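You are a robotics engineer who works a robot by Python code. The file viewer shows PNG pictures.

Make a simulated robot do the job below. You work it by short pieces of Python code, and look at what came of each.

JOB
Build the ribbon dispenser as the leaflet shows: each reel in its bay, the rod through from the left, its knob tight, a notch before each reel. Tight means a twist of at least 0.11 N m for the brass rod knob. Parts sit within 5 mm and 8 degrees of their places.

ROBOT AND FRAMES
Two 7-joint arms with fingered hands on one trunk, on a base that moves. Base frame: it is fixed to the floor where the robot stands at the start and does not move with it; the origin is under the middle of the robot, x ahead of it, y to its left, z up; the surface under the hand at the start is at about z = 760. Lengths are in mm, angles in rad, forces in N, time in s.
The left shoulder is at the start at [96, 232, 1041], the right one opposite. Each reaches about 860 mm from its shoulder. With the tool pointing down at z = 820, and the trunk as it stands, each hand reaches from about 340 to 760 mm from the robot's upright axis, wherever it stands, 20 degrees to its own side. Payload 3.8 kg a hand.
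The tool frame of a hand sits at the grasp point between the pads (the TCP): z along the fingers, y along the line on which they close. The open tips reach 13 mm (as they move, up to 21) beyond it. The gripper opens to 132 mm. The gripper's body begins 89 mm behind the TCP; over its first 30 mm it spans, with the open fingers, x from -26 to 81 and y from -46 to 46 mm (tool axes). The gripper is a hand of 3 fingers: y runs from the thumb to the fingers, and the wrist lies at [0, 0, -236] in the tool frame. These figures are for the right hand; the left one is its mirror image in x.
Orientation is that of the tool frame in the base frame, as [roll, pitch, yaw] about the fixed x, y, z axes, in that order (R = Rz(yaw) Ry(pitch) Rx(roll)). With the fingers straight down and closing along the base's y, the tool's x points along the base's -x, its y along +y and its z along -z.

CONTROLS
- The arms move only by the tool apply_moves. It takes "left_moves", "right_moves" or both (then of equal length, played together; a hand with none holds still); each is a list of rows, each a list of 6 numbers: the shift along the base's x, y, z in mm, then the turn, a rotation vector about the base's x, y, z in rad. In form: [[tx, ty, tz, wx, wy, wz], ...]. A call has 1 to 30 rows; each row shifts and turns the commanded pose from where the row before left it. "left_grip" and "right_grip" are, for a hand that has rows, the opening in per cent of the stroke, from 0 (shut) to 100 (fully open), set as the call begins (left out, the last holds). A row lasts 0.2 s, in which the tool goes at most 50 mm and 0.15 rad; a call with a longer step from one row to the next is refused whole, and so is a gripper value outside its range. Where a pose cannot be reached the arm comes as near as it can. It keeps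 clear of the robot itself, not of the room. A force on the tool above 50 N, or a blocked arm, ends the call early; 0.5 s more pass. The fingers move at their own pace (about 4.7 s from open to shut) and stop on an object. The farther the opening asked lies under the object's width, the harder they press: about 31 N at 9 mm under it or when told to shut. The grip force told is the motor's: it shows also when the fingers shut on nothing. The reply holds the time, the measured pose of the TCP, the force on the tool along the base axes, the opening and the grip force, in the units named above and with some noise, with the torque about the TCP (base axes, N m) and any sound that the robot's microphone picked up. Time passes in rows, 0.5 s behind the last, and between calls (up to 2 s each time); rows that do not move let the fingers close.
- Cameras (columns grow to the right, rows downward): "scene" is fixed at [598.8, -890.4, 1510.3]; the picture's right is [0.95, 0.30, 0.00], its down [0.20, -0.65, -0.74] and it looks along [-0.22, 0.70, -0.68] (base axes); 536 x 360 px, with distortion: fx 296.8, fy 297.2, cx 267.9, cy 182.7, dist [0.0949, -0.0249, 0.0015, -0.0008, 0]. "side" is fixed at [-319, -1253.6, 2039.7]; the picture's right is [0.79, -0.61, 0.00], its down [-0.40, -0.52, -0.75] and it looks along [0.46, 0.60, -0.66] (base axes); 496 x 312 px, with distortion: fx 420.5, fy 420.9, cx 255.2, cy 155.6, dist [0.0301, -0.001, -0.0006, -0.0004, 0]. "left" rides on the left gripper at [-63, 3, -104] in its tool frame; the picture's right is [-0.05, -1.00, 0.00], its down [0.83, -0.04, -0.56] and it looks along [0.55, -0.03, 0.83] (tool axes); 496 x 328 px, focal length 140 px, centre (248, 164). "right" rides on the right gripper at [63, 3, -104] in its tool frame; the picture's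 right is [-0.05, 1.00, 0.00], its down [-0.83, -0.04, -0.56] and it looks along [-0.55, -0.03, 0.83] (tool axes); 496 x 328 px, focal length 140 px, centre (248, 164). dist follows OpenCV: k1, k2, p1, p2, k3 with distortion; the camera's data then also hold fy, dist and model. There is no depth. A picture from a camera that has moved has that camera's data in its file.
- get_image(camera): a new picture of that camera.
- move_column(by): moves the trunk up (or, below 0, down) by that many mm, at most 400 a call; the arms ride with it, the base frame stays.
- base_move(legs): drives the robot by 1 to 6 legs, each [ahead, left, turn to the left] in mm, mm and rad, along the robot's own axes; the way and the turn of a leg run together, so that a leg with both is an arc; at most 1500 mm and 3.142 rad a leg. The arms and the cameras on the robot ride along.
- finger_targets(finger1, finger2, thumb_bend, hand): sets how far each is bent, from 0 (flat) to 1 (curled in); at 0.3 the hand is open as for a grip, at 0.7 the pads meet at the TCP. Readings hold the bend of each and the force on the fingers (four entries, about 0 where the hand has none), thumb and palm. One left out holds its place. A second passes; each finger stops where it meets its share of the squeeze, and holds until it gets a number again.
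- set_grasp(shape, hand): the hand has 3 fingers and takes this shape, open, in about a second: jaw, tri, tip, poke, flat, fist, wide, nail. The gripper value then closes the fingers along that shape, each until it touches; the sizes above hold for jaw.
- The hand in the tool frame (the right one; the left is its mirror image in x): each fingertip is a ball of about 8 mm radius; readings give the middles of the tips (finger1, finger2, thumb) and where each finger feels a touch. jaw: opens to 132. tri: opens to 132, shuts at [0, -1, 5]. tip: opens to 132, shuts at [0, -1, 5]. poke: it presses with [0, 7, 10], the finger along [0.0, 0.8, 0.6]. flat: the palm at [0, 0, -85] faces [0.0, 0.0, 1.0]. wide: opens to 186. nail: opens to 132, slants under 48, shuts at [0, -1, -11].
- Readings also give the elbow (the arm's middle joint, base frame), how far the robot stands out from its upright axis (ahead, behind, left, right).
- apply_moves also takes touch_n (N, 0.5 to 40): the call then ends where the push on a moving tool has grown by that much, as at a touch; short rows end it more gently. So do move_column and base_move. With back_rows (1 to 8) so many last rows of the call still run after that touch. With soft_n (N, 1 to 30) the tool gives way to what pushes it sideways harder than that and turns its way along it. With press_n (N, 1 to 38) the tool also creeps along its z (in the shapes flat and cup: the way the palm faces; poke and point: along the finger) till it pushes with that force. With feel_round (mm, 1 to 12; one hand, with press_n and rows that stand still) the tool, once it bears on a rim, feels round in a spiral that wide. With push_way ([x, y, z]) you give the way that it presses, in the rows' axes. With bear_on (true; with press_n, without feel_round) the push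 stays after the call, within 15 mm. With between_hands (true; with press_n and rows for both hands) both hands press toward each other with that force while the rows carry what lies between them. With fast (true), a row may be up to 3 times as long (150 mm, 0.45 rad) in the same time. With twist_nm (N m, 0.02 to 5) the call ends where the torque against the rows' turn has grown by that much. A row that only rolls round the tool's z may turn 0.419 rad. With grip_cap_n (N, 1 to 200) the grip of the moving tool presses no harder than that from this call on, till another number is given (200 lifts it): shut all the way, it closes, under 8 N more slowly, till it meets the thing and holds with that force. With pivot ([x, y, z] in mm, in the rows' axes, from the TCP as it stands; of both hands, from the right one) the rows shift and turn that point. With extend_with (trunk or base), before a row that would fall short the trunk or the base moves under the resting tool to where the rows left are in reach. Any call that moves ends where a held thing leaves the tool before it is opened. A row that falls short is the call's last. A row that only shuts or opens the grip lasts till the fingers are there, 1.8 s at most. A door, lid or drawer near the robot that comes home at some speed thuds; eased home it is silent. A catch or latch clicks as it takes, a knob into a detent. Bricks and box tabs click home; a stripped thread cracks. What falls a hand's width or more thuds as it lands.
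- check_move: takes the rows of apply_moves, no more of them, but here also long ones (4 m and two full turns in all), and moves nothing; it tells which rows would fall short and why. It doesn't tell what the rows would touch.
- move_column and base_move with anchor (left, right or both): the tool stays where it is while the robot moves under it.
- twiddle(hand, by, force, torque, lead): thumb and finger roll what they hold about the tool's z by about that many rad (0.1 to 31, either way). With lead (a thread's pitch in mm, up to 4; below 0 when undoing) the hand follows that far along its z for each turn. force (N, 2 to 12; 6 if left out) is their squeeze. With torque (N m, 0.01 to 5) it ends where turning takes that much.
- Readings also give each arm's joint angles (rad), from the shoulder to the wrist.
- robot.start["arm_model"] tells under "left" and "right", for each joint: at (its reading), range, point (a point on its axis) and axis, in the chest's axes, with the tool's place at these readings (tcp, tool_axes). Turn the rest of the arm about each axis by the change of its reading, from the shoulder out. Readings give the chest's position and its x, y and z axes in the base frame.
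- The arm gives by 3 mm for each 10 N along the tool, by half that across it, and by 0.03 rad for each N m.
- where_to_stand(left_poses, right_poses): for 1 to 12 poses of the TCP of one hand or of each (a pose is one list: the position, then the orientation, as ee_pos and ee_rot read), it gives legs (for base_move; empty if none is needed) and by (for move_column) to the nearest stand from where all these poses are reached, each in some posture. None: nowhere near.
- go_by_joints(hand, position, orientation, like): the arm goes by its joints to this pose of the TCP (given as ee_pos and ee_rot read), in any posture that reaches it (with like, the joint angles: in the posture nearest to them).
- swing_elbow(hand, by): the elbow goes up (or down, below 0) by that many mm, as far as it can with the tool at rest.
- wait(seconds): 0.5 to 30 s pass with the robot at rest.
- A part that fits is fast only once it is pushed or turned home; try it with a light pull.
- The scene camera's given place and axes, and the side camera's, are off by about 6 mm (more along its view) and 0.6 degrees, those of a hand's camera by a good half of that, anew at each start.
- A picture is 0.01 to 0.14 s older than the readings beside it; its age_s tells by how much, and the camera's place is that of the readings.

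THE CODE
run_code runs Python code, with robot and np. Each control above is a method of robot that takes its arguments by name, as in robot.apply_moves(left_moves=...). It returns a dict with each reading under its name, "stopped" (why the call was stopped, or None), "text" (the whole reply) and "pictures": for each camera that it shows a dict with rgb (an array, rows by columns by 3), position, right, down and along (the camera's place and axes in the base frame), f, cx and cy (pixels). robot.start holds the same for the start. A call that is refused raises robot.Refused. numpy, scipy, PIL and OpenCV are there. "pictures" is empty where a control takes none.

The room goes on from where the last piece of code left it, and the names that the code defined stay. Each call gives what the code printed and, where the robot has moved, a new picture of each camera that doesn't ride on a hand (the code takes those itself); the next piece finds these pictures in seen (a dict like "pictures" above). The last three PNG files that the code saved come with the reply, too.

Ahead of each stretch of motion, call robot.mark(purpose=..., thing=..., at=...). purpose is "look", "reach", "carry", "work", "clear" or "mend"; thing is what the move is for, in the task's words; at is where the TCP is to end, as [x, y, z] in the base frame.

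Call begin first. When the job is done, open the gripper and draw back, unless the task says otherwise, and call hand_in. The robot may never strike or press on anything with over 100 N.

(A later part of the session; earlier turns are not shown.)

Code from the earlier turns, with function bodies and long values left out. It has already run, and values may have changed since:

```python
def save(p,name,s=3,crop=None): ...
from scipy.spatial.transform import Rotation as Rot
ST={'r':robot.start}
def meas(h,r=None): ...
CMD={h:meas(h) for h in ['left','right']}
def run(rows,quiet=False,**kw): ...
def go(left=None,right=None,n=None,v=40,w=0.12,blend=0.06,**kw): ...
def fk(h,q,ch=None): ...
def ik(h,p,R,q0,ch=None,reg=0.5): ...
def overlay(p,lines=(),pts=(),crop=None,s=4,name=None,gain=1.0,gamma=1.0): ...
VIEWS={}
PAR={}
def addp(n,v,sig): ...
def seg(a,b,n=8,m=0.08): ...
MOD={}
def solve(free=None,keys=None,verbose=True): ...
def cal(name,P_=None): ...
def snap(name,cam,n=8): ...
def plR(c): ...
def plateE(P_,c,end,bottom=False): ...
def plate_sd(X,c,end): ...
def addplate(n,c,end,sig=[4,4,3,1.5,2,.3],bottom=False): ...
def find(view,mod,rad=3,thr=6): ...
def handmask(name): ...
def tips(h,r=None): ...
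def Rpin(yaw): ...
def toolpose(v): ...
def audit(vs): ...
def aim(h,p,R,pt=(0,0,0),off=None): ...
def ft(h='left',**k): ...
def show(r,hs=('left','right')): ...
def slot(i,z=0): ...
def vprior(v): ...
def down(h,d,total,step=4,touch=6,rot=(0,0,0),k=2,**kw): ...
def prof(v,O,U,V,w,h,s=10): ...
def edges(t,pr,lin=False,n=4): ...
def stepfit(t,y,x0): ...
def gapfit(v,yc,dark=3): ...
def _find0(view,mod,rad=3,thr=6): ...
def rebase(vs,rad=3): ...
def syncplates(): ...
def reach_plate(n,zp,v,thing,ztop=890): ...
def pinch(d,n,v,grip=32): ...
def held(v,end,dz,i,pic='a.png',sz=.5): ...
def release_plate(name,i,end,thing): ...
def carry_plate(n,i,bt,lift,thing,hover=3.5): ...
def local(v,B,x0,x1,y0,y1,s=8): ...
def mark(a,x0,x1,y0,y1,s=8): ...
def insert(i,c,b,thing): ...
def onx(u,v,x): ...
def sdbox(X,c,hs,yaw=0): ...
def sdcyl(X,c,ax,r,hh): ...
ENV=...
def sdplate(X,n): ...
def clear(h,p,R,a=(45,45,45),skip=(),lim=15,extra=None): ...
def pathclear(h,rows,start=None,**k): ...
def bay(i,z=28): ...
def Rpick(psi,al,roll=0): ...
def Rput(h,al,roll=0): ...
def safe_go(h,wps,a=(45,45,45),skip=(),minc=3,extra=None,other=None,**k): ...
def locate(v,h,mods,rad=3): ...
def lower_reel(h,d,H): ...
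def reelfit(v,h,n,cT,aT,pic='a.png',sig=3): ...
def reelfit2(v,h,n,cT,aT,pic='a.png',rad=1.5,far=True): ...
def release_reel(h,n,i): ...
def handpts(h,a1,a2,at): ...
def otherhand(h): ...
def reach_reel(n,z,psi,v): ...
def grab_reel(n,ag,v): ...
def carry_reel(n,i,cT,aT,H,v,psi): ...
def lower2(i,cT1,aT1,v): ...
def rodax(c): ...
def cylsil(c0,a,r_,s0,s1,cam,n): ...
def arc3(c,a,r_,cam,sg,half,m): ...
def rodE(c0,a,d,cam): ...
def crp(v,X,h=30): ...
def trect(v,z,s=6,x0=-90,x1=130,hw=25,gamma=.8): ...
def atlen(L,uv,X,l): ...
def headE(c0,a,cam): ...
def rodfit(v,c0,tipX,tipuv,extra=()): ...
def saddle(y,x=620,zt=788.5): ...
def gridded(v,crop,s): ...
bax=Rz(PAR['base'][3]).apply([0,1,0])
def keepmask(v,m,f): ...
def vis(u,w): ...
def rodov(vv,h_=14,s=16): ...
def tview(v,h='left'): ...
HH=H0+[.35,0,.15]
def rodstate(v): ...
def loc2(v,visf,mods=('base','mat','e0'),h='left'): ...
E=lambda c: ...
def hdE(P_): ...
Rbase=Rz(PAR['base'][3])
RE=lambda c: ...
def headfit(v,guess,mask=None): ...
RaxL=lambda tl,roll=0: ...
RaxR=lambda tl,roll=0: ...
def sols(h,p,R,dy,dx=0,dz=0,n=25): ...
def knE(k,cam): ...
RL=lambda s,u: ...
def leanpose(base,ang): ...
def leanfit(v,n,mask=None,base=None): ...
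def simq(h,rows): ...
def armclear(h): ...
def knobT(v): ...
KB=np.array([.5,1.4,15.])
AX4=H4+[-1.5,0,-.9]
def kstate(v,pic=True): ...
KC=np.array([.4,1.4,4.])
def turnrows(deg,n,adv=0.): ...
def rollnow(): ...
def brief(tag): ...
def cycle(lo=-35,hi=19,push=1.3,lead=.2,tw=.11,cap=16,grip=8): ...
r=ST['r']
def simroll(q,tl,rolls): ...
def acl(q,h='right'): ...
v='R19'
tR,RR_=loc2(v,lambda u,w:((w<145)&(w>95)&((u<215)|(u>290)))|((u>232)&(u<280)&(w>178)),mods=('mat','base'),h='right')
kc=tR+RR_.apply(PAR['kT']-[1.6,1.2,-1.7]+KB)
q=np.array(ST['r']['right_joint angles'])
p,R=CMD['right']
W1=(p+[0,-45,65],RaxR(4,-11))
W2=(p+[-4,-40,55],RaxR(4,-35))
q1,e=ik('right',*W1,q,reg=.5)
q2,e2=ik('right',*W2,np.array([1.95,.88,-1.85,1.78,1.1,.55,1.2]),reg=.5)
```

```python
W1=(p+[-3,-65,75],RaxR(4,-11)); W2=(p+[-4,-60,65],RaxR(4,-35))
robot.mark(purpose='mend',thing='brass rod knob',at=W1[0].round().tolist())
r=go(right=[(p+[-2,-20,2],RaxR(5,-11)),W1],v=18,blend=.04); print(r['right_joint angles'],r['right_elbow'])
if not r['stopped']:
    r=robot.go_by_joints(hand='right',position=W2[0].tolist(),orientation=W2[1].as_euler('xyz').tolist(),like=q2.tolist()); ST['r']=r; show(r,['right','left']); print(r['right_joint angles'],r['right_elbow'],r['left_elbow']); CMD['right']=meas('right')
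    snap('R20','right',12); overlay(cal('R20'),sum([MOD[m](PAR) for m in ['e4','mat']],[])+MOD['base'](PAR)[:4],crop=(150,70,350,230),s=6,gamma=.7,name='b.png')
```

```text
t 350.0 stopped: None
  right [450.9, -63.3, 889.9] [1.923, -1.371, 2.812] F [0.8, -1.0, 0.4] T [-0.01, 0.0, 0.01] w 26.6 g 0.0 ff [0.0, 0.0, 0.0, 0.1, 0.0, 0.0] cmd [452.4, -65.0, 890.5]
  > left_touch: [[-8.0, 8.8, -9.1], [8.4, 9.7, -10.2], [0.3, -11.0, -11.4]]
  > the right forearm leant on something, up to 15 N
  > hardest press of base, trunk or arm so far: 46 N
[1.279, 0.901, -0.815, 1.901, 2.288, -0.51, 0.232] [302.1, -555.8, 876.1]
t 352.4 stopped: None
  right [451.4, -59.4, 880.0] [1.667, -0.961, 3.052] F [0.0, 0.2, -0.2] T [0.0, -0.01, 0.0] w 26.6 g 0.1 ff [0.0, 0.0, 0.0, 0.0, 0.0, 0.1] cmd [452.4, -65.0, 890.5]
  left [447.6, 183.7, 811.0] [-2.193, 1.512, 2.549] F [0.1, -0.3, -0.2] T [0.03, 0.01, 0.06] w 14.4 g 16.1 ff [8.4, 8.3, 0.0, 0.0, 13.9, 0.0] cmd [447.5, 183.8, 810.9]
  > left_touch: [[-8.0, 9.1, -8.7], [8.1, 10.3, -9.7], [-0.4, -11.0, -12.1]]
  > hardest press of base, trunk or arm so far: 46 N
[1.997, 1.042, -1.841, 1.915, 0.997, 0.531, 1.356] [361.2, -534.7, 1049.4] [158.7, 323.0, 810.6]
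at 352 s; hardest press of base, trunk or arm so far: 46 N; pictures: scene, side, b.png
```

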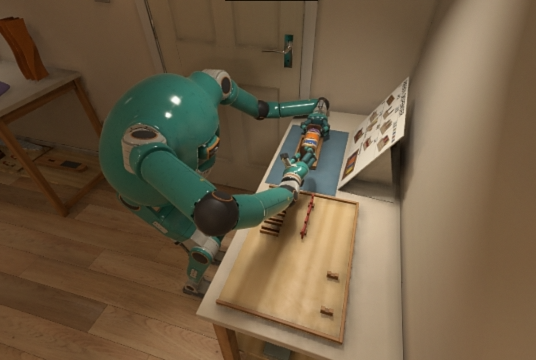

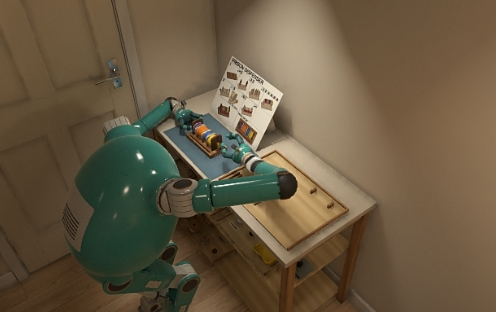

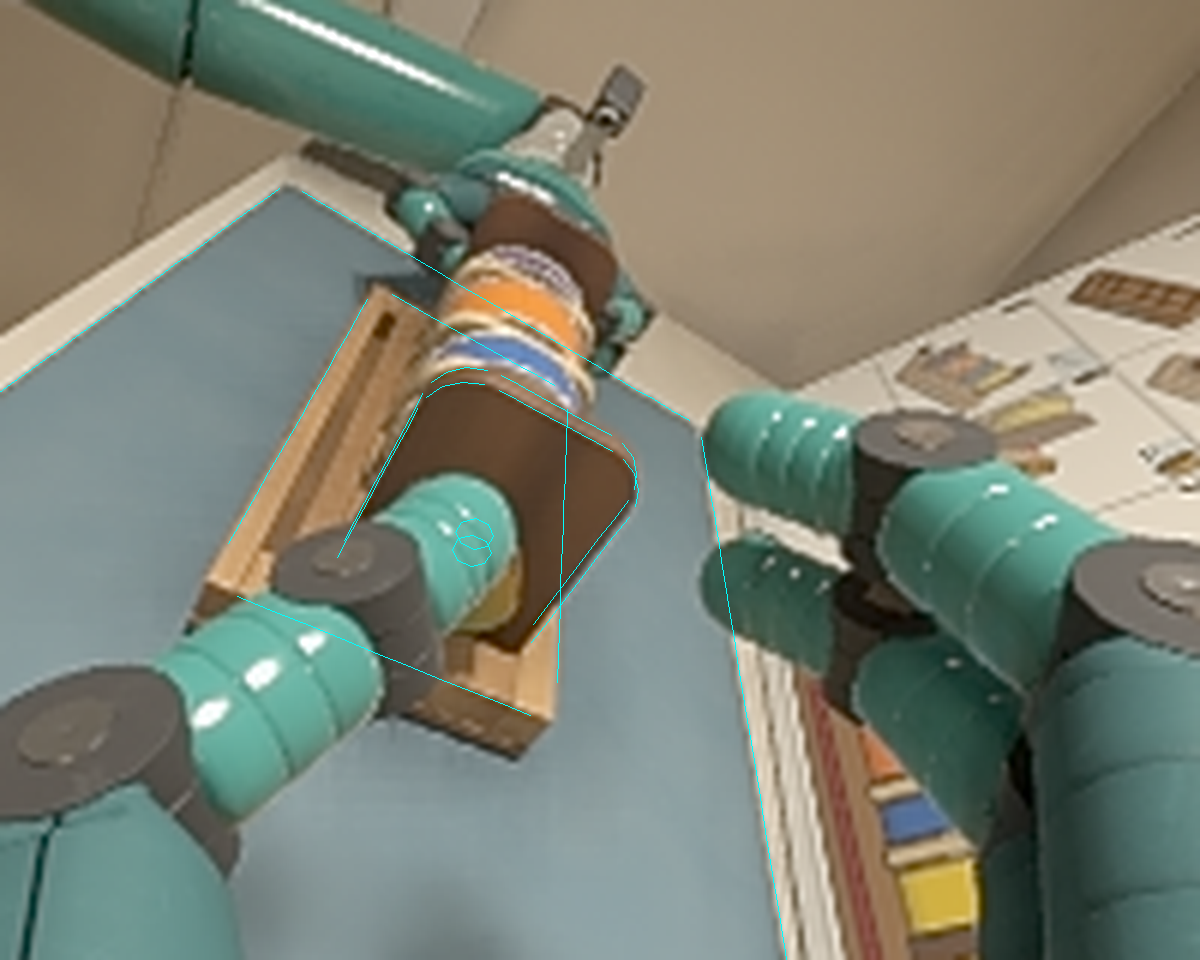

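```python
TL=4.5
aR=aim('right',AX4+[1.5,0,0]-bax*2.8,RaxR(TL,-35),KB)
robot.mark(purpose='reach',thing='brass rod knob',at=aR[0].round().tolist())
r=go(right=[(aR[0]-bax*30+[0,0,6],aR[1]),(aR[0]-bax*15,aR[1])],v=16,blend=.04); print(r['right_elbow'],acl(np.array(r['right_joint angles'])))
visA=lambda u,w:((w<155)&(u<228))|((u>240)&(u<275)&(w>176))
v='R21'; snap(v,'right',12); tR,RR_=loc2(v,visA,mods=('mat','base'),h='right'); CMD['right']=(tR,RR_)
def knobW(v):
    c=cal(v); addp('kW',[1.5,-2.5,0],[2,2,1]); 
    def M(P_):
        b=AX4+Rbase.apply(P_['kW']); tp=b-bax*15.5; return [arc3(tp+bax,bax,12.7,c['position'],-1,75,16),arc3(b-bax*1.2,bax,12.7,c['position'],1,50,10)]
    MOD['kW']=M
    for it in range(3): find(v,'kW',1.8,3); solve(free=['kW'],keys=[(v,'kW')],verbose=it==2)
    return PAR['kW'].copy()
knobW(v); leanfit(v,'e4',lambda u,w:(w<132)&(u>250)|((w>135)&(w<148)&(u<230)))
overlay(cal(v),MOD['kW'](PAR)+MOD['ln'](PAR),crop=(205,80,310,185),s=9,gamma=.7,name='b.png')
```

```text
t 354.2 stopped: None
  right [451.0, -15.5, 811.6] [1.691, -0.952, 3.024] F [0.8, 0.0, -0.2] T [0.01, -0.01, 0.02] w 26.6 g 0.1 ff [0.0, 0.0, 0.0, 0.0, 0.0, 0.1] cmd [452.6, -13.7, 810.7]
  > left_touch: [[-8.1, 8.7, -9.6], [7.8, 10.0, -11.0], [0.2, -11.0, -12.5]]
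  > hardest press of base, trunk or arm so far: 46 N
[376.2, -489.7, 991.5] 10.6
R21/mat:31:0.08 R21/base:49:0.11
[453.107 -15.384 811.448] -read [ 2.107  0.116 -0.152] -cmd [ 0.494 -1.682  0.758] [-0.294 -0.175 -0.078]
R21/kW:26:0.09
kW [1.34, -2.71, 0.4] +- [0.29, 0.69, 0.38]
R21/ln:29:0.20
ln [-0.81, -0.41] +- [0.45, 0.23]
at 354 s; hardest press of base, trunk or arm so far: 46 N; pictures: scene, side, b.png
```

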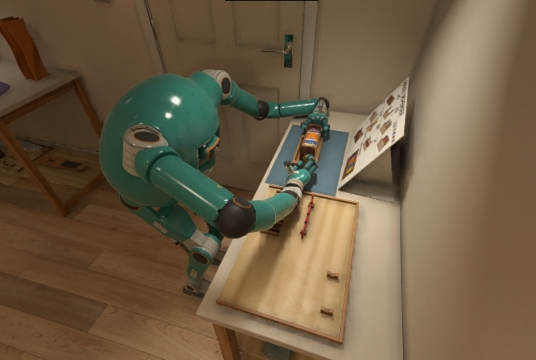

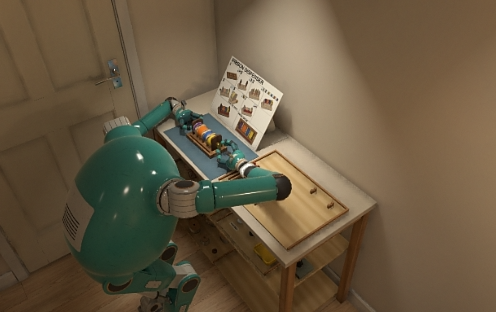

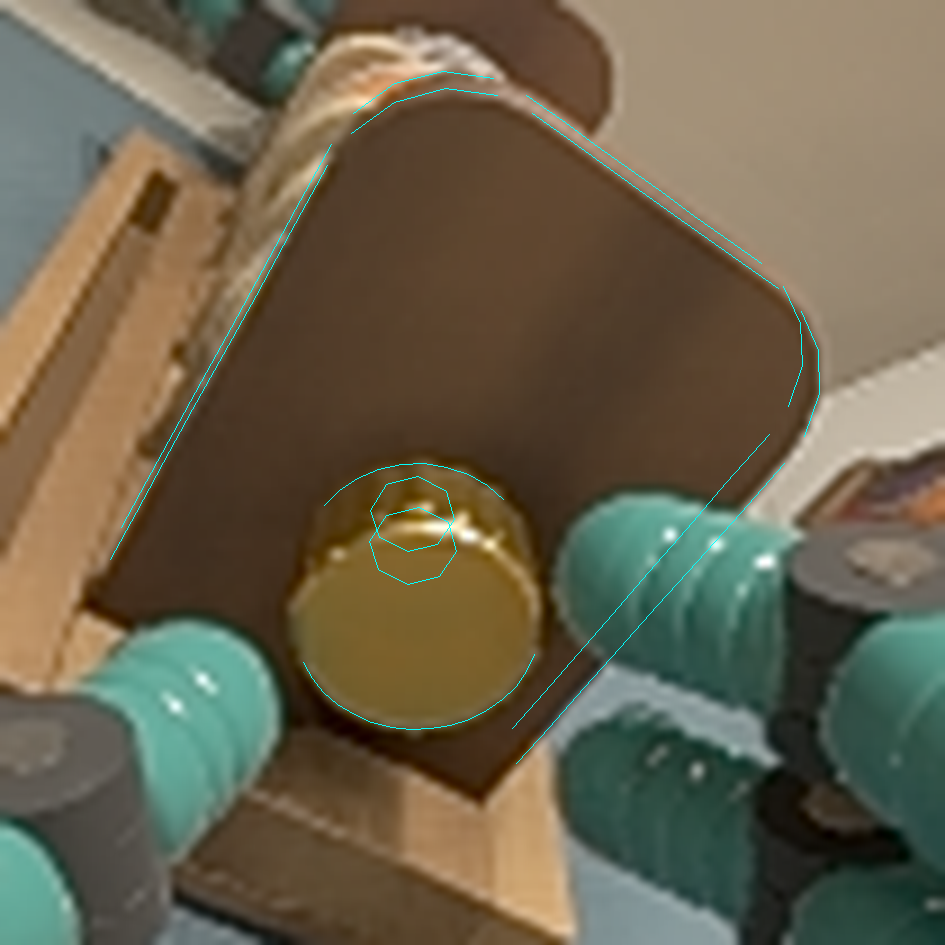

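```python
aR=aim('right',AX4+[1.5,0,0]-bax*13.2,RaxR(TL,-35),KC)
r=go(right=[aR],n=4,quiet=True); brief('in')
robot.mark(purpose='work',thing='brass rod knob',at=aR[0].round().tolist())
def stroke(lo=-35,hi=19,push=1.2,lead=.2,tw=.11,cap=16,grip=8):
    r=run({'right_moves':[[0]*6,[*map(float,push*bax),0,0,0]]+turnrows(hi-lo,9,lead)+[[0]*6]*2},right_grip=grip,grip_cap_n=cap,twist_nm=tw,quiet=True); brief('turn'); print('     ',[l for l in r['text'].split('\n') if 'touch' in l],r['right_elbow'])
    return not r['stopped'] and min(np.array(r['right_finger forces'])[[0,1,4]])>3 and min(np.array(r['left_finger forces'])[[0,1,4]])>3
def back(lo=-35,push=1.2):
    r=run({'right_moves':[[0]*6]+turnrows(lo-rollnow(),9,-push)},right_grip=20,quiet=True); c_=acl(np.array(r['right_joint angles']))
    if r['stopped'] or max(r['right_finger forces'])>1 or c_<5 or r['right_elbow'][2]<900: brief('back'); print(c_,r['right_elbow']); return False
    return True
ok=stroke() and back() and stroke()
kstate('R22'); knobT('R22')
```

```text
in t 355.4 roll -34.9 kb [ 0.9 -2.  -0.1] | R F [-0.2, 0.2, 0.3] Ty 0.01 ff [0.  0.  0.1] | L F [-0.1, 0.0, -0.9] Ty 0.01 ff [ 8.3  8.2 13.6]  {}
turn t 358.9 roll 18.9 kb [ 0.5  0.3 -0.8] | R F [0.31, -0.59, 2.66] Ty -0.01 ff [ 8.6  6.5 14.5] | L F [0.29, 0.52, 0.14] Ty 0.02 ff [ 8.4  8.6 13.6]  {}
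      ['left_touch: [[-7.9, 9.4, -9.7], [8.0, 10.2, -11.6], [-0.1, -11.2, -11.6]]', 'right_touch: [[9.4, 11.5, 4.9], [-7.8, 11.5, 3.9], [0.6, -11.6, 2.9]]'] [394.4, -446.3, 1021.2]
turn t 365.2 roll 19.1 kb [-0.   0.6 -0.6] | R F [0.48, 0.01, 2.4] Ty -0.01 ff [ 9.5  6.6 15.5] | L F [0.11, -0.07, 0.6] Ty 0.03 ff [ 8.7  8.7 13.6]  {}
      ['left_touch: [[-8.1, 9.4, -9.4], [6.9, 9.8, -10.7], [0.7, -10.8, -12.3]]', 'right_touch: [[8.0, 12.6, 5.5], [-7.4, 12.7, 3.9], [-0.2, -10.6, 3.0]]'] [393.9, -446.5, 1024.6]
knob bottom rel axis [-0.039  0.601 -0.645] L F [-0.4, 0.2, 0.3] [-0.01, 0.03, 0.05] [8.7, 8.7, 0.0, 0.0, 13.6, 0.0]
TR22/kT:15:0.08
kT [1.01, 1.69, -2.11] +- [0.5, 0.37, 0.85]
at 365 s; hardest press of base, trunk or arm so far: 46 N; pictures: scene, side, a.png
```

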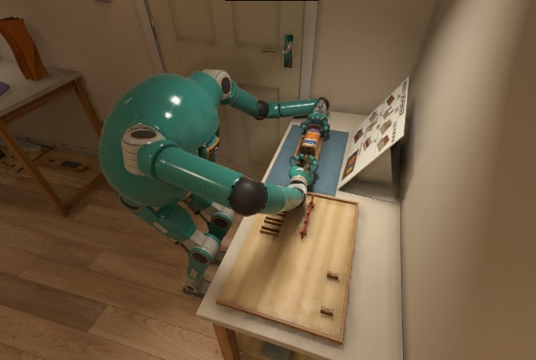

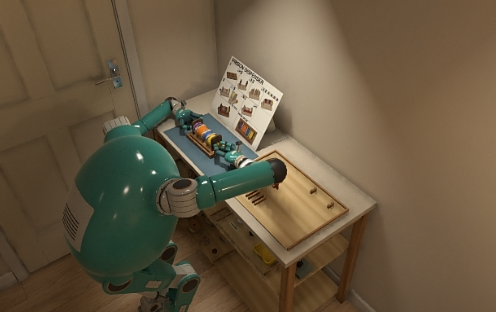

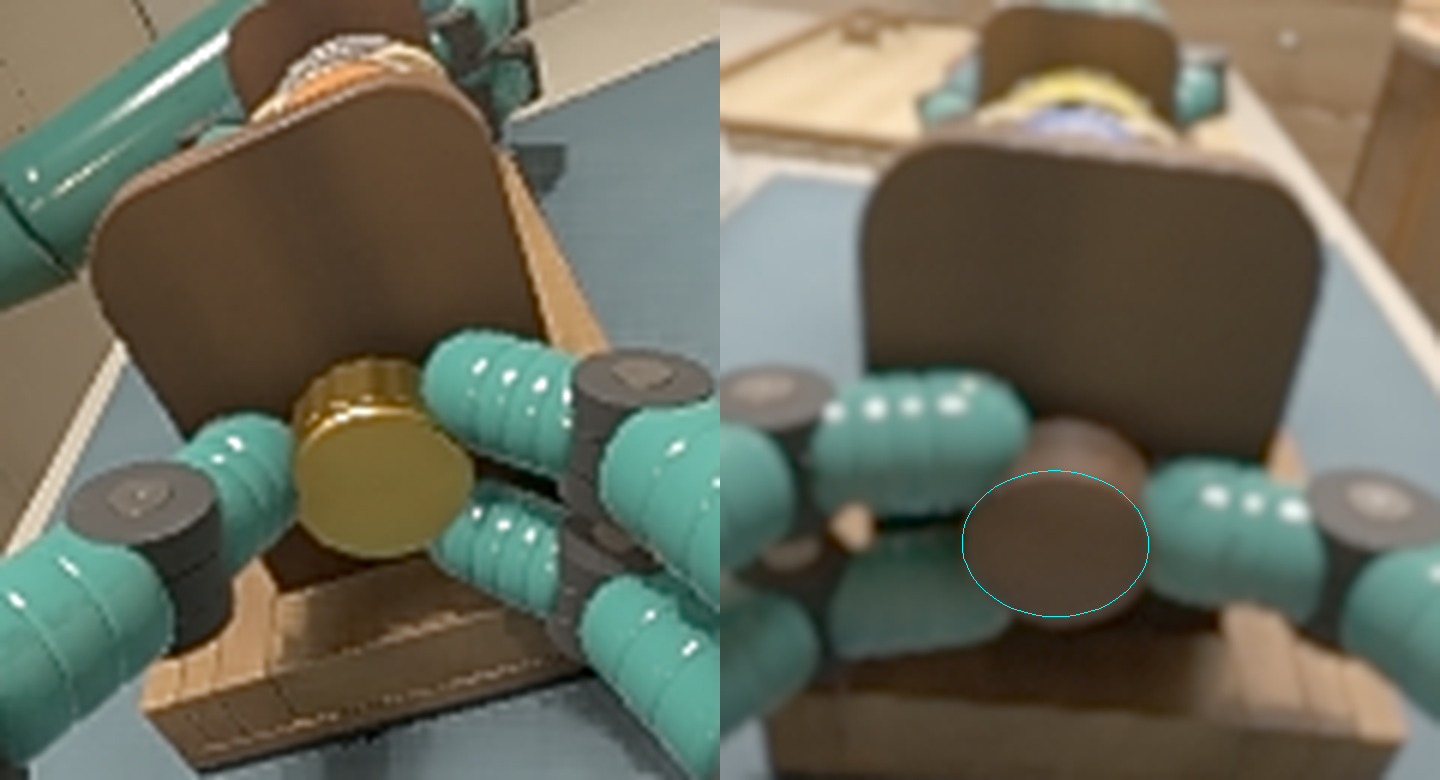

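```python
def headT(v):
    c=tview(v,'left'); addp('hT',[.6,1.5,-16.6],[2,2,2]); zz=np.array([0,0,1.])
    MOD['hT']=lambda P_:[arc3(P_['hT'],zz,12,c['position'],-1,40,10),arc3(P_['hT'],zz,12,c['position'],1,35,10),arc3(P_['hT']+12*zz,zz,12,c['position'],1,25,8)]
    for it in range(3): find('T'+v,'hT',2,2); solve(free=['hT'],keys=[('T'+v,'hT')],verbose=False)
    h=PAR['hT']; d=h-c['position']; return (h+d*(.2-h[0])/d[0]).round(2)
for v in('L102','LR16','LR17','LR18','LR19','LR22'): print(v,headT(v),VIEWS[v]['r']['left_ee_pos'])
visB=lambda u,w:((w<135)&(u>278))|((u>215)&(u<262)&(w>176))
v='R22'; tR,RR_=loc2(v,visB,mods=('mat','base'),h='right'); print(Rbase.inv().apply(tR+RR_.apply(KC)-AX4)); leanfit(v,'e4',lambda u,w:(w<130))
v='R18'; t_,R_=loc2(v,visB,mods=('mat','base'),h='right'); print(Rbase.inv().apply(t_+R_.apply(KC)-AX4)); leanfit(v,'e4',lambda u,w:(w<130))
```

```text
L102 [  0.2    1.26 -18.15] [447.5, 184.2, 811.0]
LR16 [  0.2    1.39 -18.07] [447.5, 184.1, 810.9]
LR17 [  0.2    1.34 -18.03] [447.5, 183.8, 810.9]
LR18 [  0.2    0.94 -18.09] [447.5, 183.7, 810.8]
LR19 [  0.2    0.88 -18.1 ] [447.0, 183.7, 810.8]
LR22 [  0.2    1.27 -18.62] [447.5, 183.6, 811.1]
R22/mat:25:0.10 R22/base:15:0.19
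[451.836   3.743 811.525] -read [ 0.936 -0.957  0.225] -cmd [-0.467  0.273  0.211] [ 0.389  0.048 -0.299]
[  1.061 -11.362   0.237]
R22/ln:32:0.30
ln [0.19, 0.39] +- [0.32, 0.15]
R18/mat:26:0.20 R18/base:16:0.11
[452.344   3.206 810.393] -read [ 0.344  0.506 -0.407] -cmd [ 0.041 -0.264 -0.922] [ 1.361  2.792 -0.728]
[  1.566 -11.917  -0.886]
R18/ln:32:0.39
ln [-1.94, 0.23] +- [0.32, 0.15]
at 365 s; hardest press of base, trunk or arm so far: 46 N; pictures: none, as the robot has not moved
```

```python
r=run({'right_moves':[[*map(float,-.6*bax+[0,0,.25]),0,0,0]]*3+[[0]*6]*4},quiet=True); brief('pull'); print(r['right_wrist_force'],r['left_wrist_force'])
kstate('R23',False); knobT('R23'); print(headT('LR23'))
```

```text
pull t 366.7 roll 19.1 kb [ 0.6 -0.4 -0.6] | R F [-0.09, 3.15, 1.0] Ty 0.0 ff [ 8.8  7.3 15.2] | L F [0.0, -2.52, 0.54] Ty 0.04 ff [ 8.6  8.6 13.2]  {}
[-0.9, 3.4, 1.6] [1.0, -2.5, 0.0]
knob bottom rel axis [ 0.585 -0.416 -0.559] L F [1.0, -2.5, 0.0] [0.04, 0.04, 0.07] [8.6, 8.6, 0.0, 0.1, 13.2, 0.0]
TR23/kT:15:0.07
kT [0.87, 1.59, -1.77] +- [0.5, 0.37, 0.85]
[  0.2    1.24 -18.38]
at 367 s; hardest press of base, trunk or arm so far: 46 N; pictures: scene, side
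```

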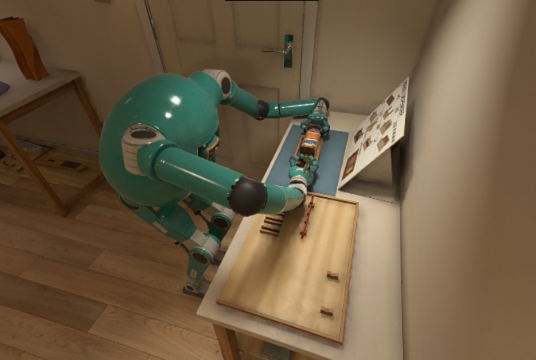

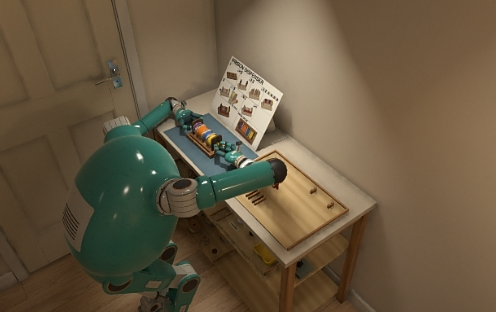

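```python
def stroke(lo=-35,hi=18,lead=.17,tw=.09,cap=16,grip=8,n=11):
    r=run({'right_moves':[[0]*6]+turnrows(hi-lo,n,lead)+[[0]*6]*2},right_grip=grip,grip_cap_n=cap,twist_nm=tw,quiet=True); brief('turn')
    return not r['stopped'] and min(np.array(r['right_finger forces'])[[0,1,4]])>3 and min(np.array(r['left_finger forces'])[[0,1,4]])>3 and (r['left_wrist_torque'][1]-r['right_wrist_torque'][1])<.13
NS=3
for i in range(5):
    ok=back(push=-1.0 if i==0 else 0) and stroke(); NS+=1
    v='R%d'%(24+i); kstate(v,True); k=knobT(v); h_=headT('L'+v); print('   head',h_)
    if not ok or h_[2]>-16.5: break
print(NS,ST['r']['right_elbow'])
```

```text
turn t 373.3 roll 17.9 kb [-0.7 -0.2  0.1] | R F [0.99, 0.86, 0.57] Ty 0.0 ff [ 7.5  7.4 13.9] | L F [0.01, -1.14, 0.42] Ty 0.03 ff [ 8.3  8.5 13.2]  {}
knob bottom rel axis [-0.674 -0.182  0.133] L F [0.0, -0.6, -0.6] [0.0, 0.03, 0.04] [8.3, 8.5, 0.0, 0.1, 13.2, 0.0]
TR24/kT:16:0.10
kT [0.87, 1.89, -2.04] +- [0.48, 0.34, 0.78]
   head [  0.2    1.28 -18.47]
turn t 380.0 roll 17.9 kb [-0.4  0.  -0.6] | R F [-0.15, 1.56, 0.32] Ty -0.03 ff [ 8.3  6.1 14. ] | L F [0.36, -1.15, -0.17] Ty 0.02 ff [ 8.2  8.4 13.2]  {}
knob bottom rel axis [-0.366  0.004 -0.644] L F [0.6, -1.3, 0.8] [-0.02, 0.02, 0.04] [8.2, 8.4, 0.0, 0.2, 13.2, 0.0]
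TR25/kT:15:0.11
kT [1.85, 1.83, -1.76] +- [0.5, 0.37, 0.85]
   head [  0.2    1.33 -18.45]
turn t 386.7 roll 17.8 kb [ 1.6 -0.2 -0.2] | R F [-0.15, 2.2, 1.38] Ty -0.03 ff [ 9.   7.2 15. ] | L F [0.28, -2.31, -0.1] Ty 0.04 ff [ 8.3  8.5 13.3]  {}
knob bottom rel axis [ 1.551 -0.15  -0.212] L F [0.6, -1.9, 0.3] [-0.01, 0.04, 0.03] [8.3, 8.5, 0.1, 0.0, 13.3, 0.0]
TR26/kT:15:0.11
kT [1.08, 1.78, -1.54] +- [0.47, 0.37, 0.81]
   head [  0.2    1.25 -18.36]
turn t 393.2 roll 18.3 kb [ 1.6 -0.3 -1.8] | R F [-0.86, 1.96, 2.73] Ty 0.01 ff [ 9.5  6.5 14.9] | L F [0.22, -1.72, -0.11] Ty 0.0 ff [ 8.5  8.5 13.2]  {}
knob bottom rel axis [ 1.572 -0.345 -1.786] L F [-0.2, -1.5, -0.3] [0.03, 0.0, 0.0] [8.5, 8.5, 0.1, 0.0, 13.2, 0.0]
TR27/kT:15:0.09
kT [1.91, 2.19, -1.28] +- [0.46, 0.39, 0.8]
   head [  0.2    1.25 -18.4 ]
turn t 399.8 roll 17.9 kb [ 0.5 -0.3 -2.3] | R F [-0.11, 0.73, 2.54] Ty -0.04 ff [ 8.4  6.2 14.7] | L F [0.61, -0.62, -0.24] Ty 0.02 ff [ 8.2  8.3 13.3]  {}
knob bottom rel axis [ 0.488 -0.316 -2.298] L F [0.1, -0.6, 0.4] [0.01, 0.02, 0.06] [8.2, 8.3, 0.1, 0.0, 13.3, 0.0]
TR28/kT:14:0.09
kT [1.99, 2.21, -1.19] +- [0.49, 0.41, 0.84]
   head [  0.2    1.29 -18.45]
8 [394.9, -444.6, 1026.5]
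at 400 s; hardest press of base, trunk or arm so far: 46 N; pictures: scene, side, a.png
```

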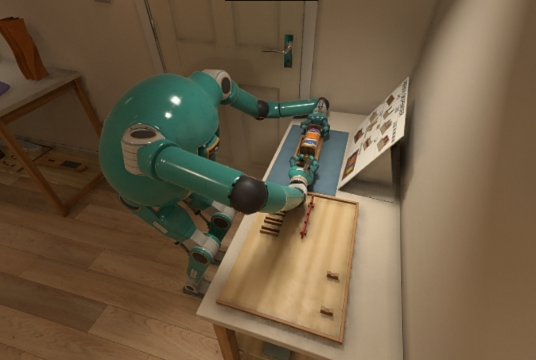

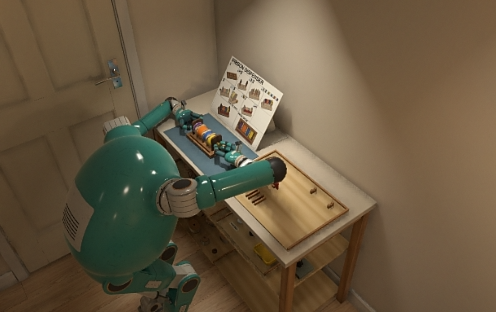

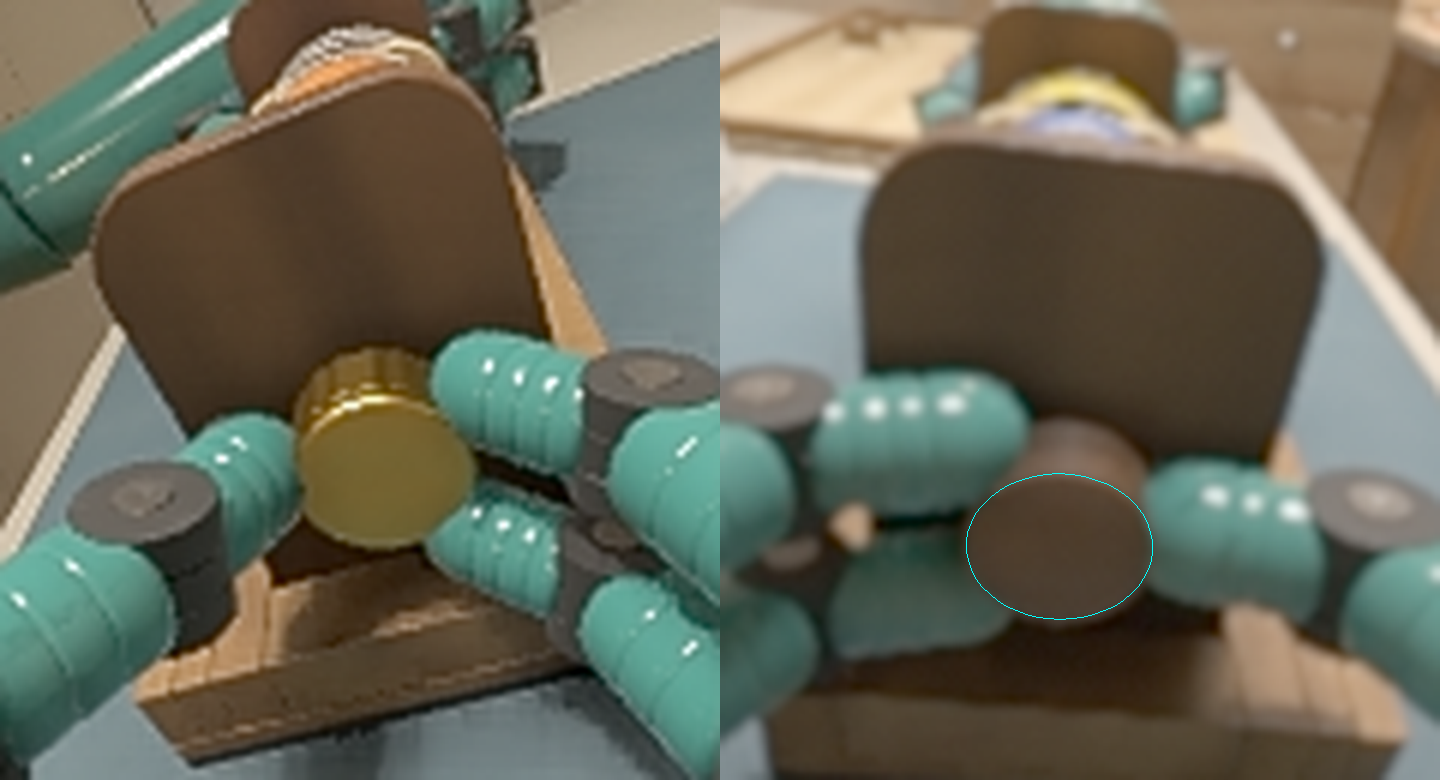

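```python
def locR(v):
    tR,RR_=loc2(v,visB,mods=('mat','base'),h='right'); print('KC rel',Rbase.inv().apply(tR+RR_.apply(KC)-AX4)); leanfit(v,'e4',lambda u,w:(w<130)); knobW(v); return tR,RR_
visL=lambda u,w:(w<136)|((u>200)&(u<300)&(w>190))|((u>292)&(w<155))
def locL(v):
    t,R=loc2(v,visL,mods=('mat','base')); print('head face rel',Rbase.inv().apply(t+R.apply(headT(v))-14*bax-HH)); leanfit(v,'e0',lambda u,w:(w<136)); return t,R
for v in('R22','R28'): tR,RR_=locR(v)
for v in('LR17','LR28'): tL,RL_=locL(v)
save(np.hstack([overlay(cal(q),[],crop=(290,116,330,170),s=12,gamma=.7) for q in('S99','S103')]+[overlay(snap('S104','scene',16),[],crop=(290,116,330,170),s=12,gamma=.7)]),'b.png',1)
```

```text
R22/mat:25:0.10 R22/base:15:0.21
[451.811   3.742 811.527] -read [ 0.911 -0.958  0.227] -cmd [-0.484  0.222 -0.513] [ 0.365  1.052 -0.299]
KC rel [  1.037 -11.362   0.24 ]
R22/ln:32:0.30
ln [0.21, 0.37] +- [0.32, 0.15]
R22/kW:16:0.13
kW [1.89, -2.52, 0.64] +- [0.42, 0.8, 0.48]
R28/mat:25:0.09 R28/base:13:0.10
[452.051   3.575 810.328] -read [ 0.551 -0.225  0.628] -cmd [-0.244  0.055 -1.713] [ 0.081 -0.237 -0.057]
KC rel [  1.263 -11.532  -0.952]
R28/ln:32:0.31
ln [-0.8, 0.93] +- [0.3, 0.14]
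R28/kW:15:0.13
kW [2.8, -1.76, 0.33] +- [0.43, 0.8, 0.49]
LR17/mat:31:0.10 LR17/base:8:0.10
[447.355 183.521 810.766] -read [-0.145 -0.279 -0.134] -cmd [-0.145 -0.279 -0.134] [-0.014 -0.02  -0.037]
head face rel [ 0.235  1.927 -0.705]
LR17/ln:32:0.40
ln [-0.22, -0.42] +- [0.28, 0.14]
LR28/mat:31:0.10 LR28/base:9:0.20
[447.222 183.277 811.059] -read [-0.878 -0.123 -0.341] -cmd [-0.278 -0.523  0.159] [-0.009 -0.014  0.084]
head face rel [ 0.006  2.11  -0.394]
LR28/ln:32:0.40
ln [-0.51, -0.65] +- [0.3, 0.14]
at 400 s; hardest press of base, trunk or arm so far: 46 N; pictures: b.png
```

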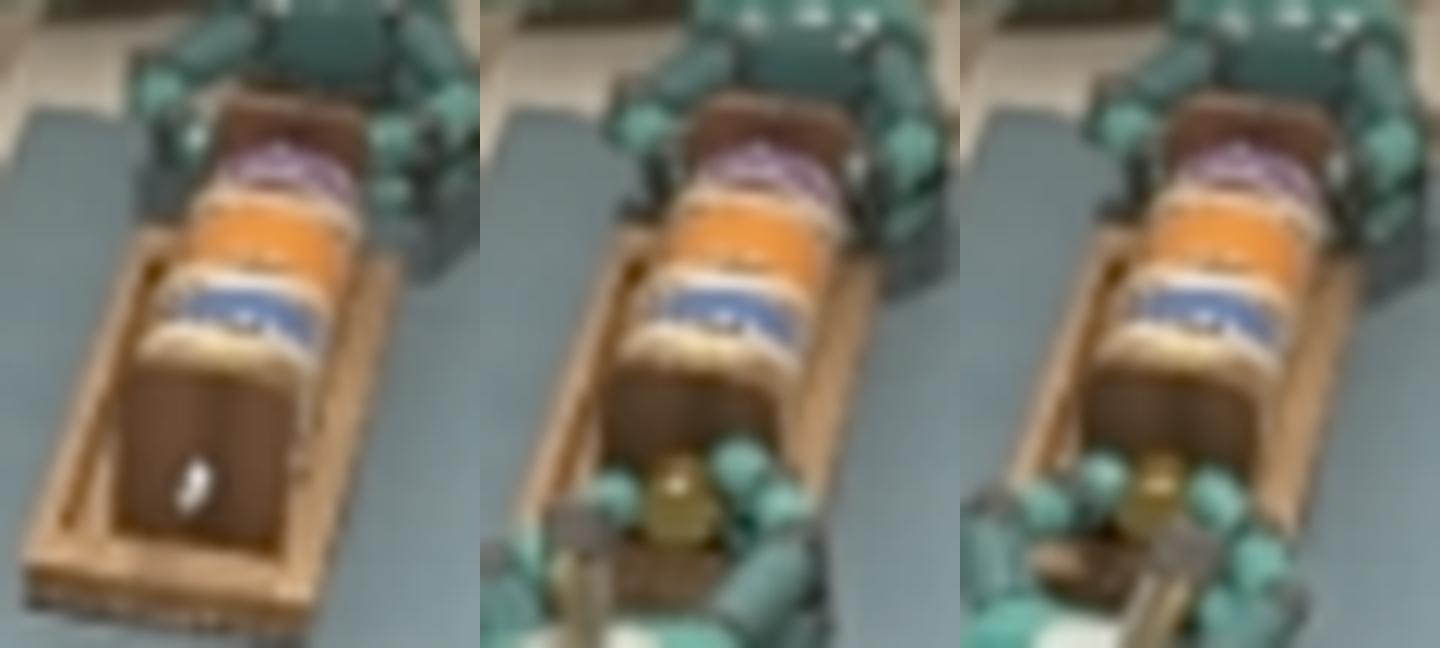

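```python
def kz(k): return k[2]+(k[0]-.3)*1.66
def back(lo=-35,d=(0,0,0)):
    rows=np.array(turnrows(lo-rollnow(),9)); rows[:4,:3]+=np.array(d)/4
    r=run({'right_moves':[[0]*6]+rows.tolist()},right_grip=20,quiet=True); c_=acl(np.array(r['right_joint angles']))
    if r['stopped'] or max(r['right_finger forces'])>1 or c_<5 or r['right_elbow'][2]<900: brief('back'); print(c_,r['right_elbow']); return False
    return True
def corr(k):
    F=ST['r']['right_mean force']; return np.clip([.35*F[0],.15+.5*(kz(k)-.4),.4*F[2]],-1.2,1.2)
d=[.5,.8,1.3]
for i in range(7):
    ok=back(d=d) and stroke(); NS+=1
    v='R%d'%(29+i); kstate(v,True); k=knobT(v); h_=headT('L'+v); print('   head',h_,'kz',kz(k))
    if not ok or h_[2]>-16.5: break
    d=corr(k)
print(NS,ST['r']['right_elbow'])
```

```text
turn t 406.3 roll 17.7 kb [ 0.7  0.9 -0.4] | R F [-0.28, 1.07, 1.03] Ty -0.04 ff [ 8.   7.1 14.5] | L F [0.4, -1.68, 0.34] Ty 0.03 ff [ 8.4  8.6 13.3]  {}
knob bottom rel axis [ 0.748  0.874 -0.429] L F [-0.5, -0.8, -0.3] [0.03, 0.03, 0.05] [8.4, 8.6, 0.1, 0.1, 13.3, 0.1]
TR29/kT:14:0.11
kT [0.79, 1.43, -2.03] +- [0.5, 0.38, 0.84]
   head [  0.2    1.28 -18.47] kz -1.2181466246754253
turn t 412.9 roll 18.3 kb [ 0.8 -1.8 -1.7] | R F [-0.24, 2.24, -0.64] Ty -0.03 ff [ 8.9  8.  15.2] | L F [0.08, -2.05, 0.19] Ty 0.04 ff [ 8.5  8.5 13.2]  {}
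knob bottom rel axis [ 0.782 -1.822 -1.7  ] L F [-0.1, -2.3, 0.4] [0.0, 0.04, 0.04] [8.5, 8.5, 0.0, 0.0, 13.2, 0.0]
TR30/kT:14:0.14
kT [1.68, 1.43, -0.98] +- [0.5, 0.42, 0.85]
   head [  0.2    1.27 -18.4 ] kz 1.3024344000670847
turn t 419.5 roll 18.0 kb [ 0.1  0.3 -2. ] | R F [-0.8, 1.54, 2.45] Ty 0.0 ff [ 9.   6.5 15.6] | L F [0.03, -0.18, 0.25] Ty 0.02 ff [ 7.8  9.5 13.4]  {}
knob bottom rel axis [ 0.127  0.291 -2.045] L F [0.2, -1.5, 0.2] [0.0, 0.02, 0.06] [7.8, 9.5, 0.0, 0.0, 13.4, 0.1]
TR31/kT:14:0.13
kT [1.95, 2.34, -1.06] +- [0.49, 0.41, 0.84]
   head [  0.2    1.23 -18.39] kz 1.6753690376863664
turn t 426.1 roll 17.8 kb [ 1.2  1.8 -0.8] | R F [-0.08, 0.6, 2.69] Ty -0.03 ff [ 9.7  6.3 15.7] | L F [0.27, -0.92, -0.23] Ty 0.02 ff [ 7.6  9.4 13.5]  {}
knob bottom rel axis [ 1.233  1.764 -0.798] L F [-0.4, -1.4, -0.3] [-0.02, 0.02, 0.05] [7.6, 9.4, 0.0, 0.1, 13.5, 0.0]
TR32/kT:14:0.17
kT [1.03, 1.95, -1.63] +- [0.48, 0.42, 0.82]
   head [  0.2    1.33 -18.38] kz -0.40945053056658076
turn t 432.6 roll 18.2 kb [2.2 0.4 1. ] | R F [0.29, -0.43, 3.58] Ty -0.06 ff [ 7.6  7.7 14.7] | L F [0.04, 0.15, 0.24] Ty -0.01 ff [ 8.2  8.8 13.7]  {}
knob bottom rel axis [2.246 0.436 0.991] L F [-1.1, 1.2, 0.6] [0.01, -0.01, 0.06] [8.2, 8.8, 0.0, 0.0, 13.7, 0.0]
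TR33/kT:15:0.10
kT [-0.13, 2.1, -1.15] +- [0.53, 0.36, 0.83]
   head [  0.2    1.35 -18.55] kz -1.8674373099997061
turn t 439.3 roll 17.7 kb [ 1.1 -0.5  2.3] | R F [-0.04, 0.3, 0.31] Ty -0.04 ff [ 7.2  8.8 14.1] | L F [-0.08, -0.1, 0.0] Ty 0.03 ff [ 8.5  8.7 13.4]  {}
knob bottom rel axis [ 1.079 -0.534  2.28 ] L F [0.6, 0.3, 0.2] [0.01, 0.03, 0.05] [8.5, 8.7, 0.0, 0.0, 13.4, 0.0]
TR34/kT:15:0.10
kT [-0.44, 1.91, -0.68] +- [0.53, 0.36, 0.84]
   head [  0.2    1.28 -18.54] kz -1.906218965438883
turn t 446.0 roll 17.8 kb [ 0.2 -2.3  0.8] | R F [0.13, 0.05, 2.71] Ty -0.01 ff [ 7.4  7.5 14.2] | L F [0.3, 0.2, -0.15] Ty 0.09 ff [ 8.5  8.7 13.5]  {}
knob bottom rel axis [ 0.198 -2.308  0.788] L F [-0.4, -0.9, 0.1] [0.02, 0.09, 0.0] [8.5, 8.7, 0.0, 0.0, 13.5, 0.1]
TR35/kT:15:0.09
kT [0.83, 1.96, 1.01] +- [0.5, 0.37, 0.86]
   head [  0.2    1.34 -18.54] kz 1.8932157347549086
15 [393.2, -441.9, 1031.0]
at 446 s; hardest press of base, trunk or arm so far: 46 N; pictures: scene, side, a.png
```

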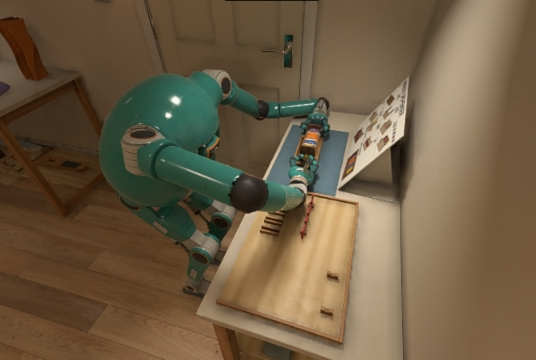

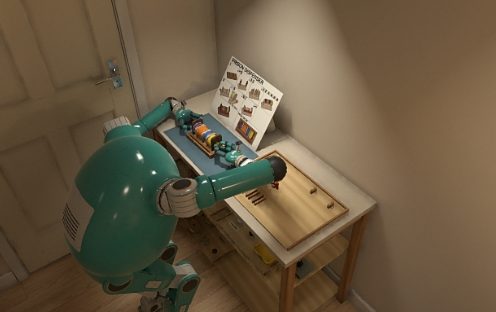

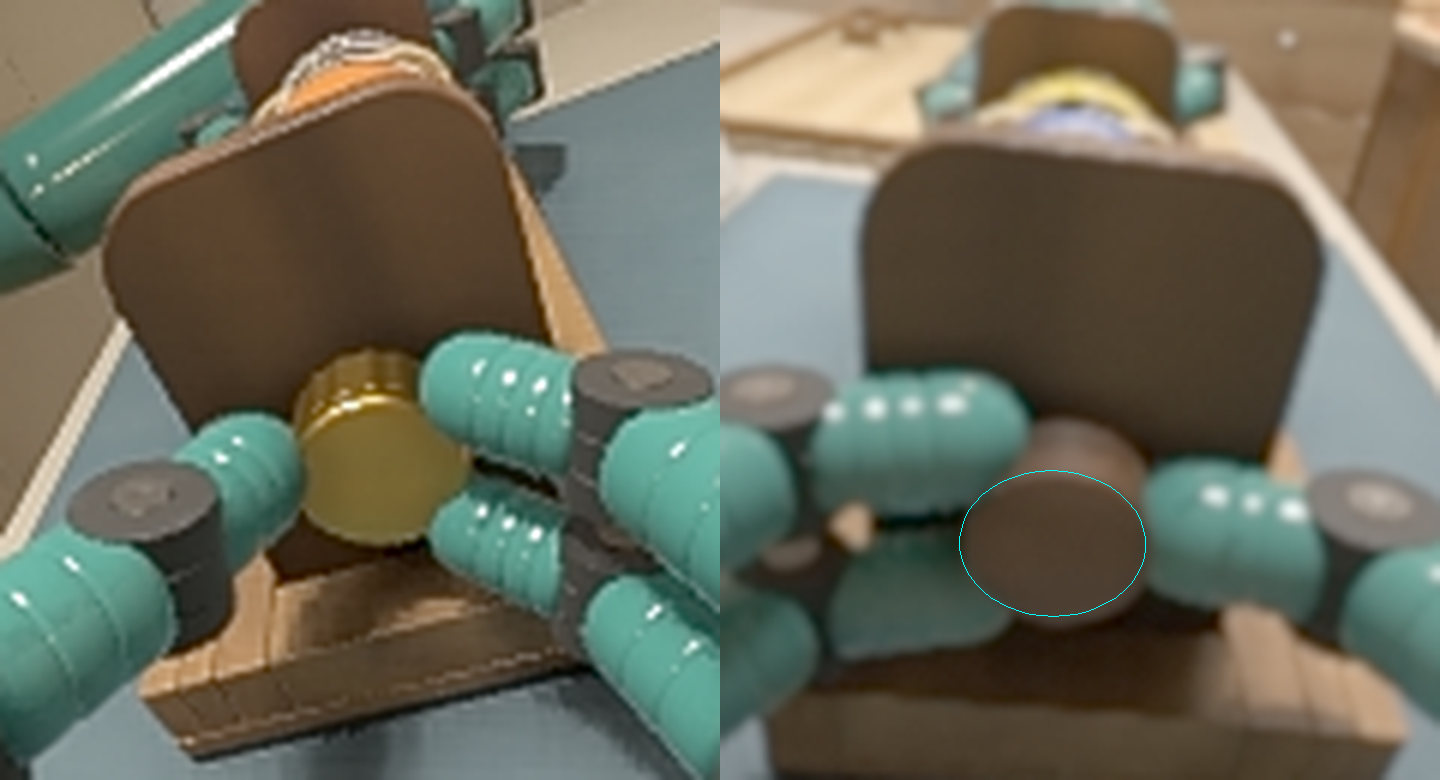

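```python
for v in('R29','R32','R34','R35'): print('--',v); tR,RR_=locR(v)
tL,RL_=locL('LR35')
print([l for l in ST['r']['text'].split('\n') if 'touch' in l],ST['r']['right_fingertips'])
save(np.hstack([overlay(cal(q),[],crop=(290,116,330,170),s=12,gamma=.7) for q in('S104',)]+[overlay(snap('S105','scene',16),[],crop=(290,116,330,170),s=12,gamma=.7),overlay(snap('D105','side',16),[],crop=(182,110,236,164),s=12,gamma=.7)]),'b.png',1)
save(np.hstack([overlay(cal(q),MOD['e4'](PAR),crop=(195,85,295,205),s=5,gamma=.7) for q in('R22','R32','R35')]),'a.png',1)
```

```text
-- R29
R29/mat:24:0.11 R29/base:14:0.20
[452.337   4.744 811.487] -read [ 0.637 -0.256 -0.113] -cmd [-0.025  0.746 -5.402] [-0.02  -0.976 -0.122]
KC rel [  1.587 -10.374   0.204]
R29/ln:32:0.27
ln [0.48, 0.42] +- [0.3, 0.15]
R29/kW:16:0.10
kW [2.1, -1.52, 0.61] +- [0.42, 0.8, 0.5]
-- R32
R32/mat:24:0.10 R32/base:13:0.10
[452.166   5.2   811.186] -read [-0.034 -0.7   -0.014] -cmd [-0.196  1.203 -5.704] [ 0.094 -0.838 -0.033]
KC rel [ 1.422 -9.91  -0.093]
R32/ln:31:0.31
ln [-0.16, 0.67] +- [0.29, 0.15]
R32/kW:16:0.18
kW [2.44, -0.86, 0.49] +- [0.4, 0.76, 0.46]
-- R34
R34/mat:24:0.10 R34/base:14:0.24
[452.286   2.881 813.974] -read [ 0.186 -0.719 -0.326] -cmd [-0.076 -1.117 -2.916] [ 0.016 -0.981 -0.031]
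KC rel [  1.477 -12.232   2.692]
R34/ln:32:0.35
ln [1.02, 0.25] +- [0.29, 0.15]
R34/kW:17:0.13
kW [1.58, -1.15, 1.13] +- [0.39, 0.76, 0.49]
-- R35
R35/mat:24:0.10 R35/base:13:0.10
[452.081   1.573 812.387] -read [ 0.781 -0.227 -0.413] -cmd [-0.281 -2.425 -4.503] [ 0.077 -0.862  0.052]
KC rel [  1.227 -13.531   1.107]
R35/ln:31:0.40
ln [0.09, 0.64] +- [0.31, 0.15]
R35/kW:15:0.08
kW [1.69, -0.43, 0.47] +- [0.44, 0.83, 0.5]
LR35/mat:31:0.10 LR35/base:9:0.19
[447.461 183.574 811.146] -read [ 0.561 -0.326 -0.154] -cmd [-0.039 -0.226  0.246] [ 0.022  0.014 -0.014]
head face rel [ 0.335  2.487 -0.296]
LR35/ln:32:0.45
ln [-0.58, -0.46] +- [0.31, 0.14]
['left_touch: [[-8.3, 10.1, -10.3], [7.9, 9.7, -11.2], [-0.1, -11.4, -11.2]]', 'right_touch: [[8.4, 11.1, 5.5], [-8.4, 12.8, 4.9], [1.1, -11.0, 4.4]]'] [[12.0, 15.8, 5.0], [-12.0, 17.2, 4.6], [0.3, -16.8, 3.3]]
at 446 s; hardest press of base, trunk or arm so far: 46 N; pictures: b.png, a.png
```

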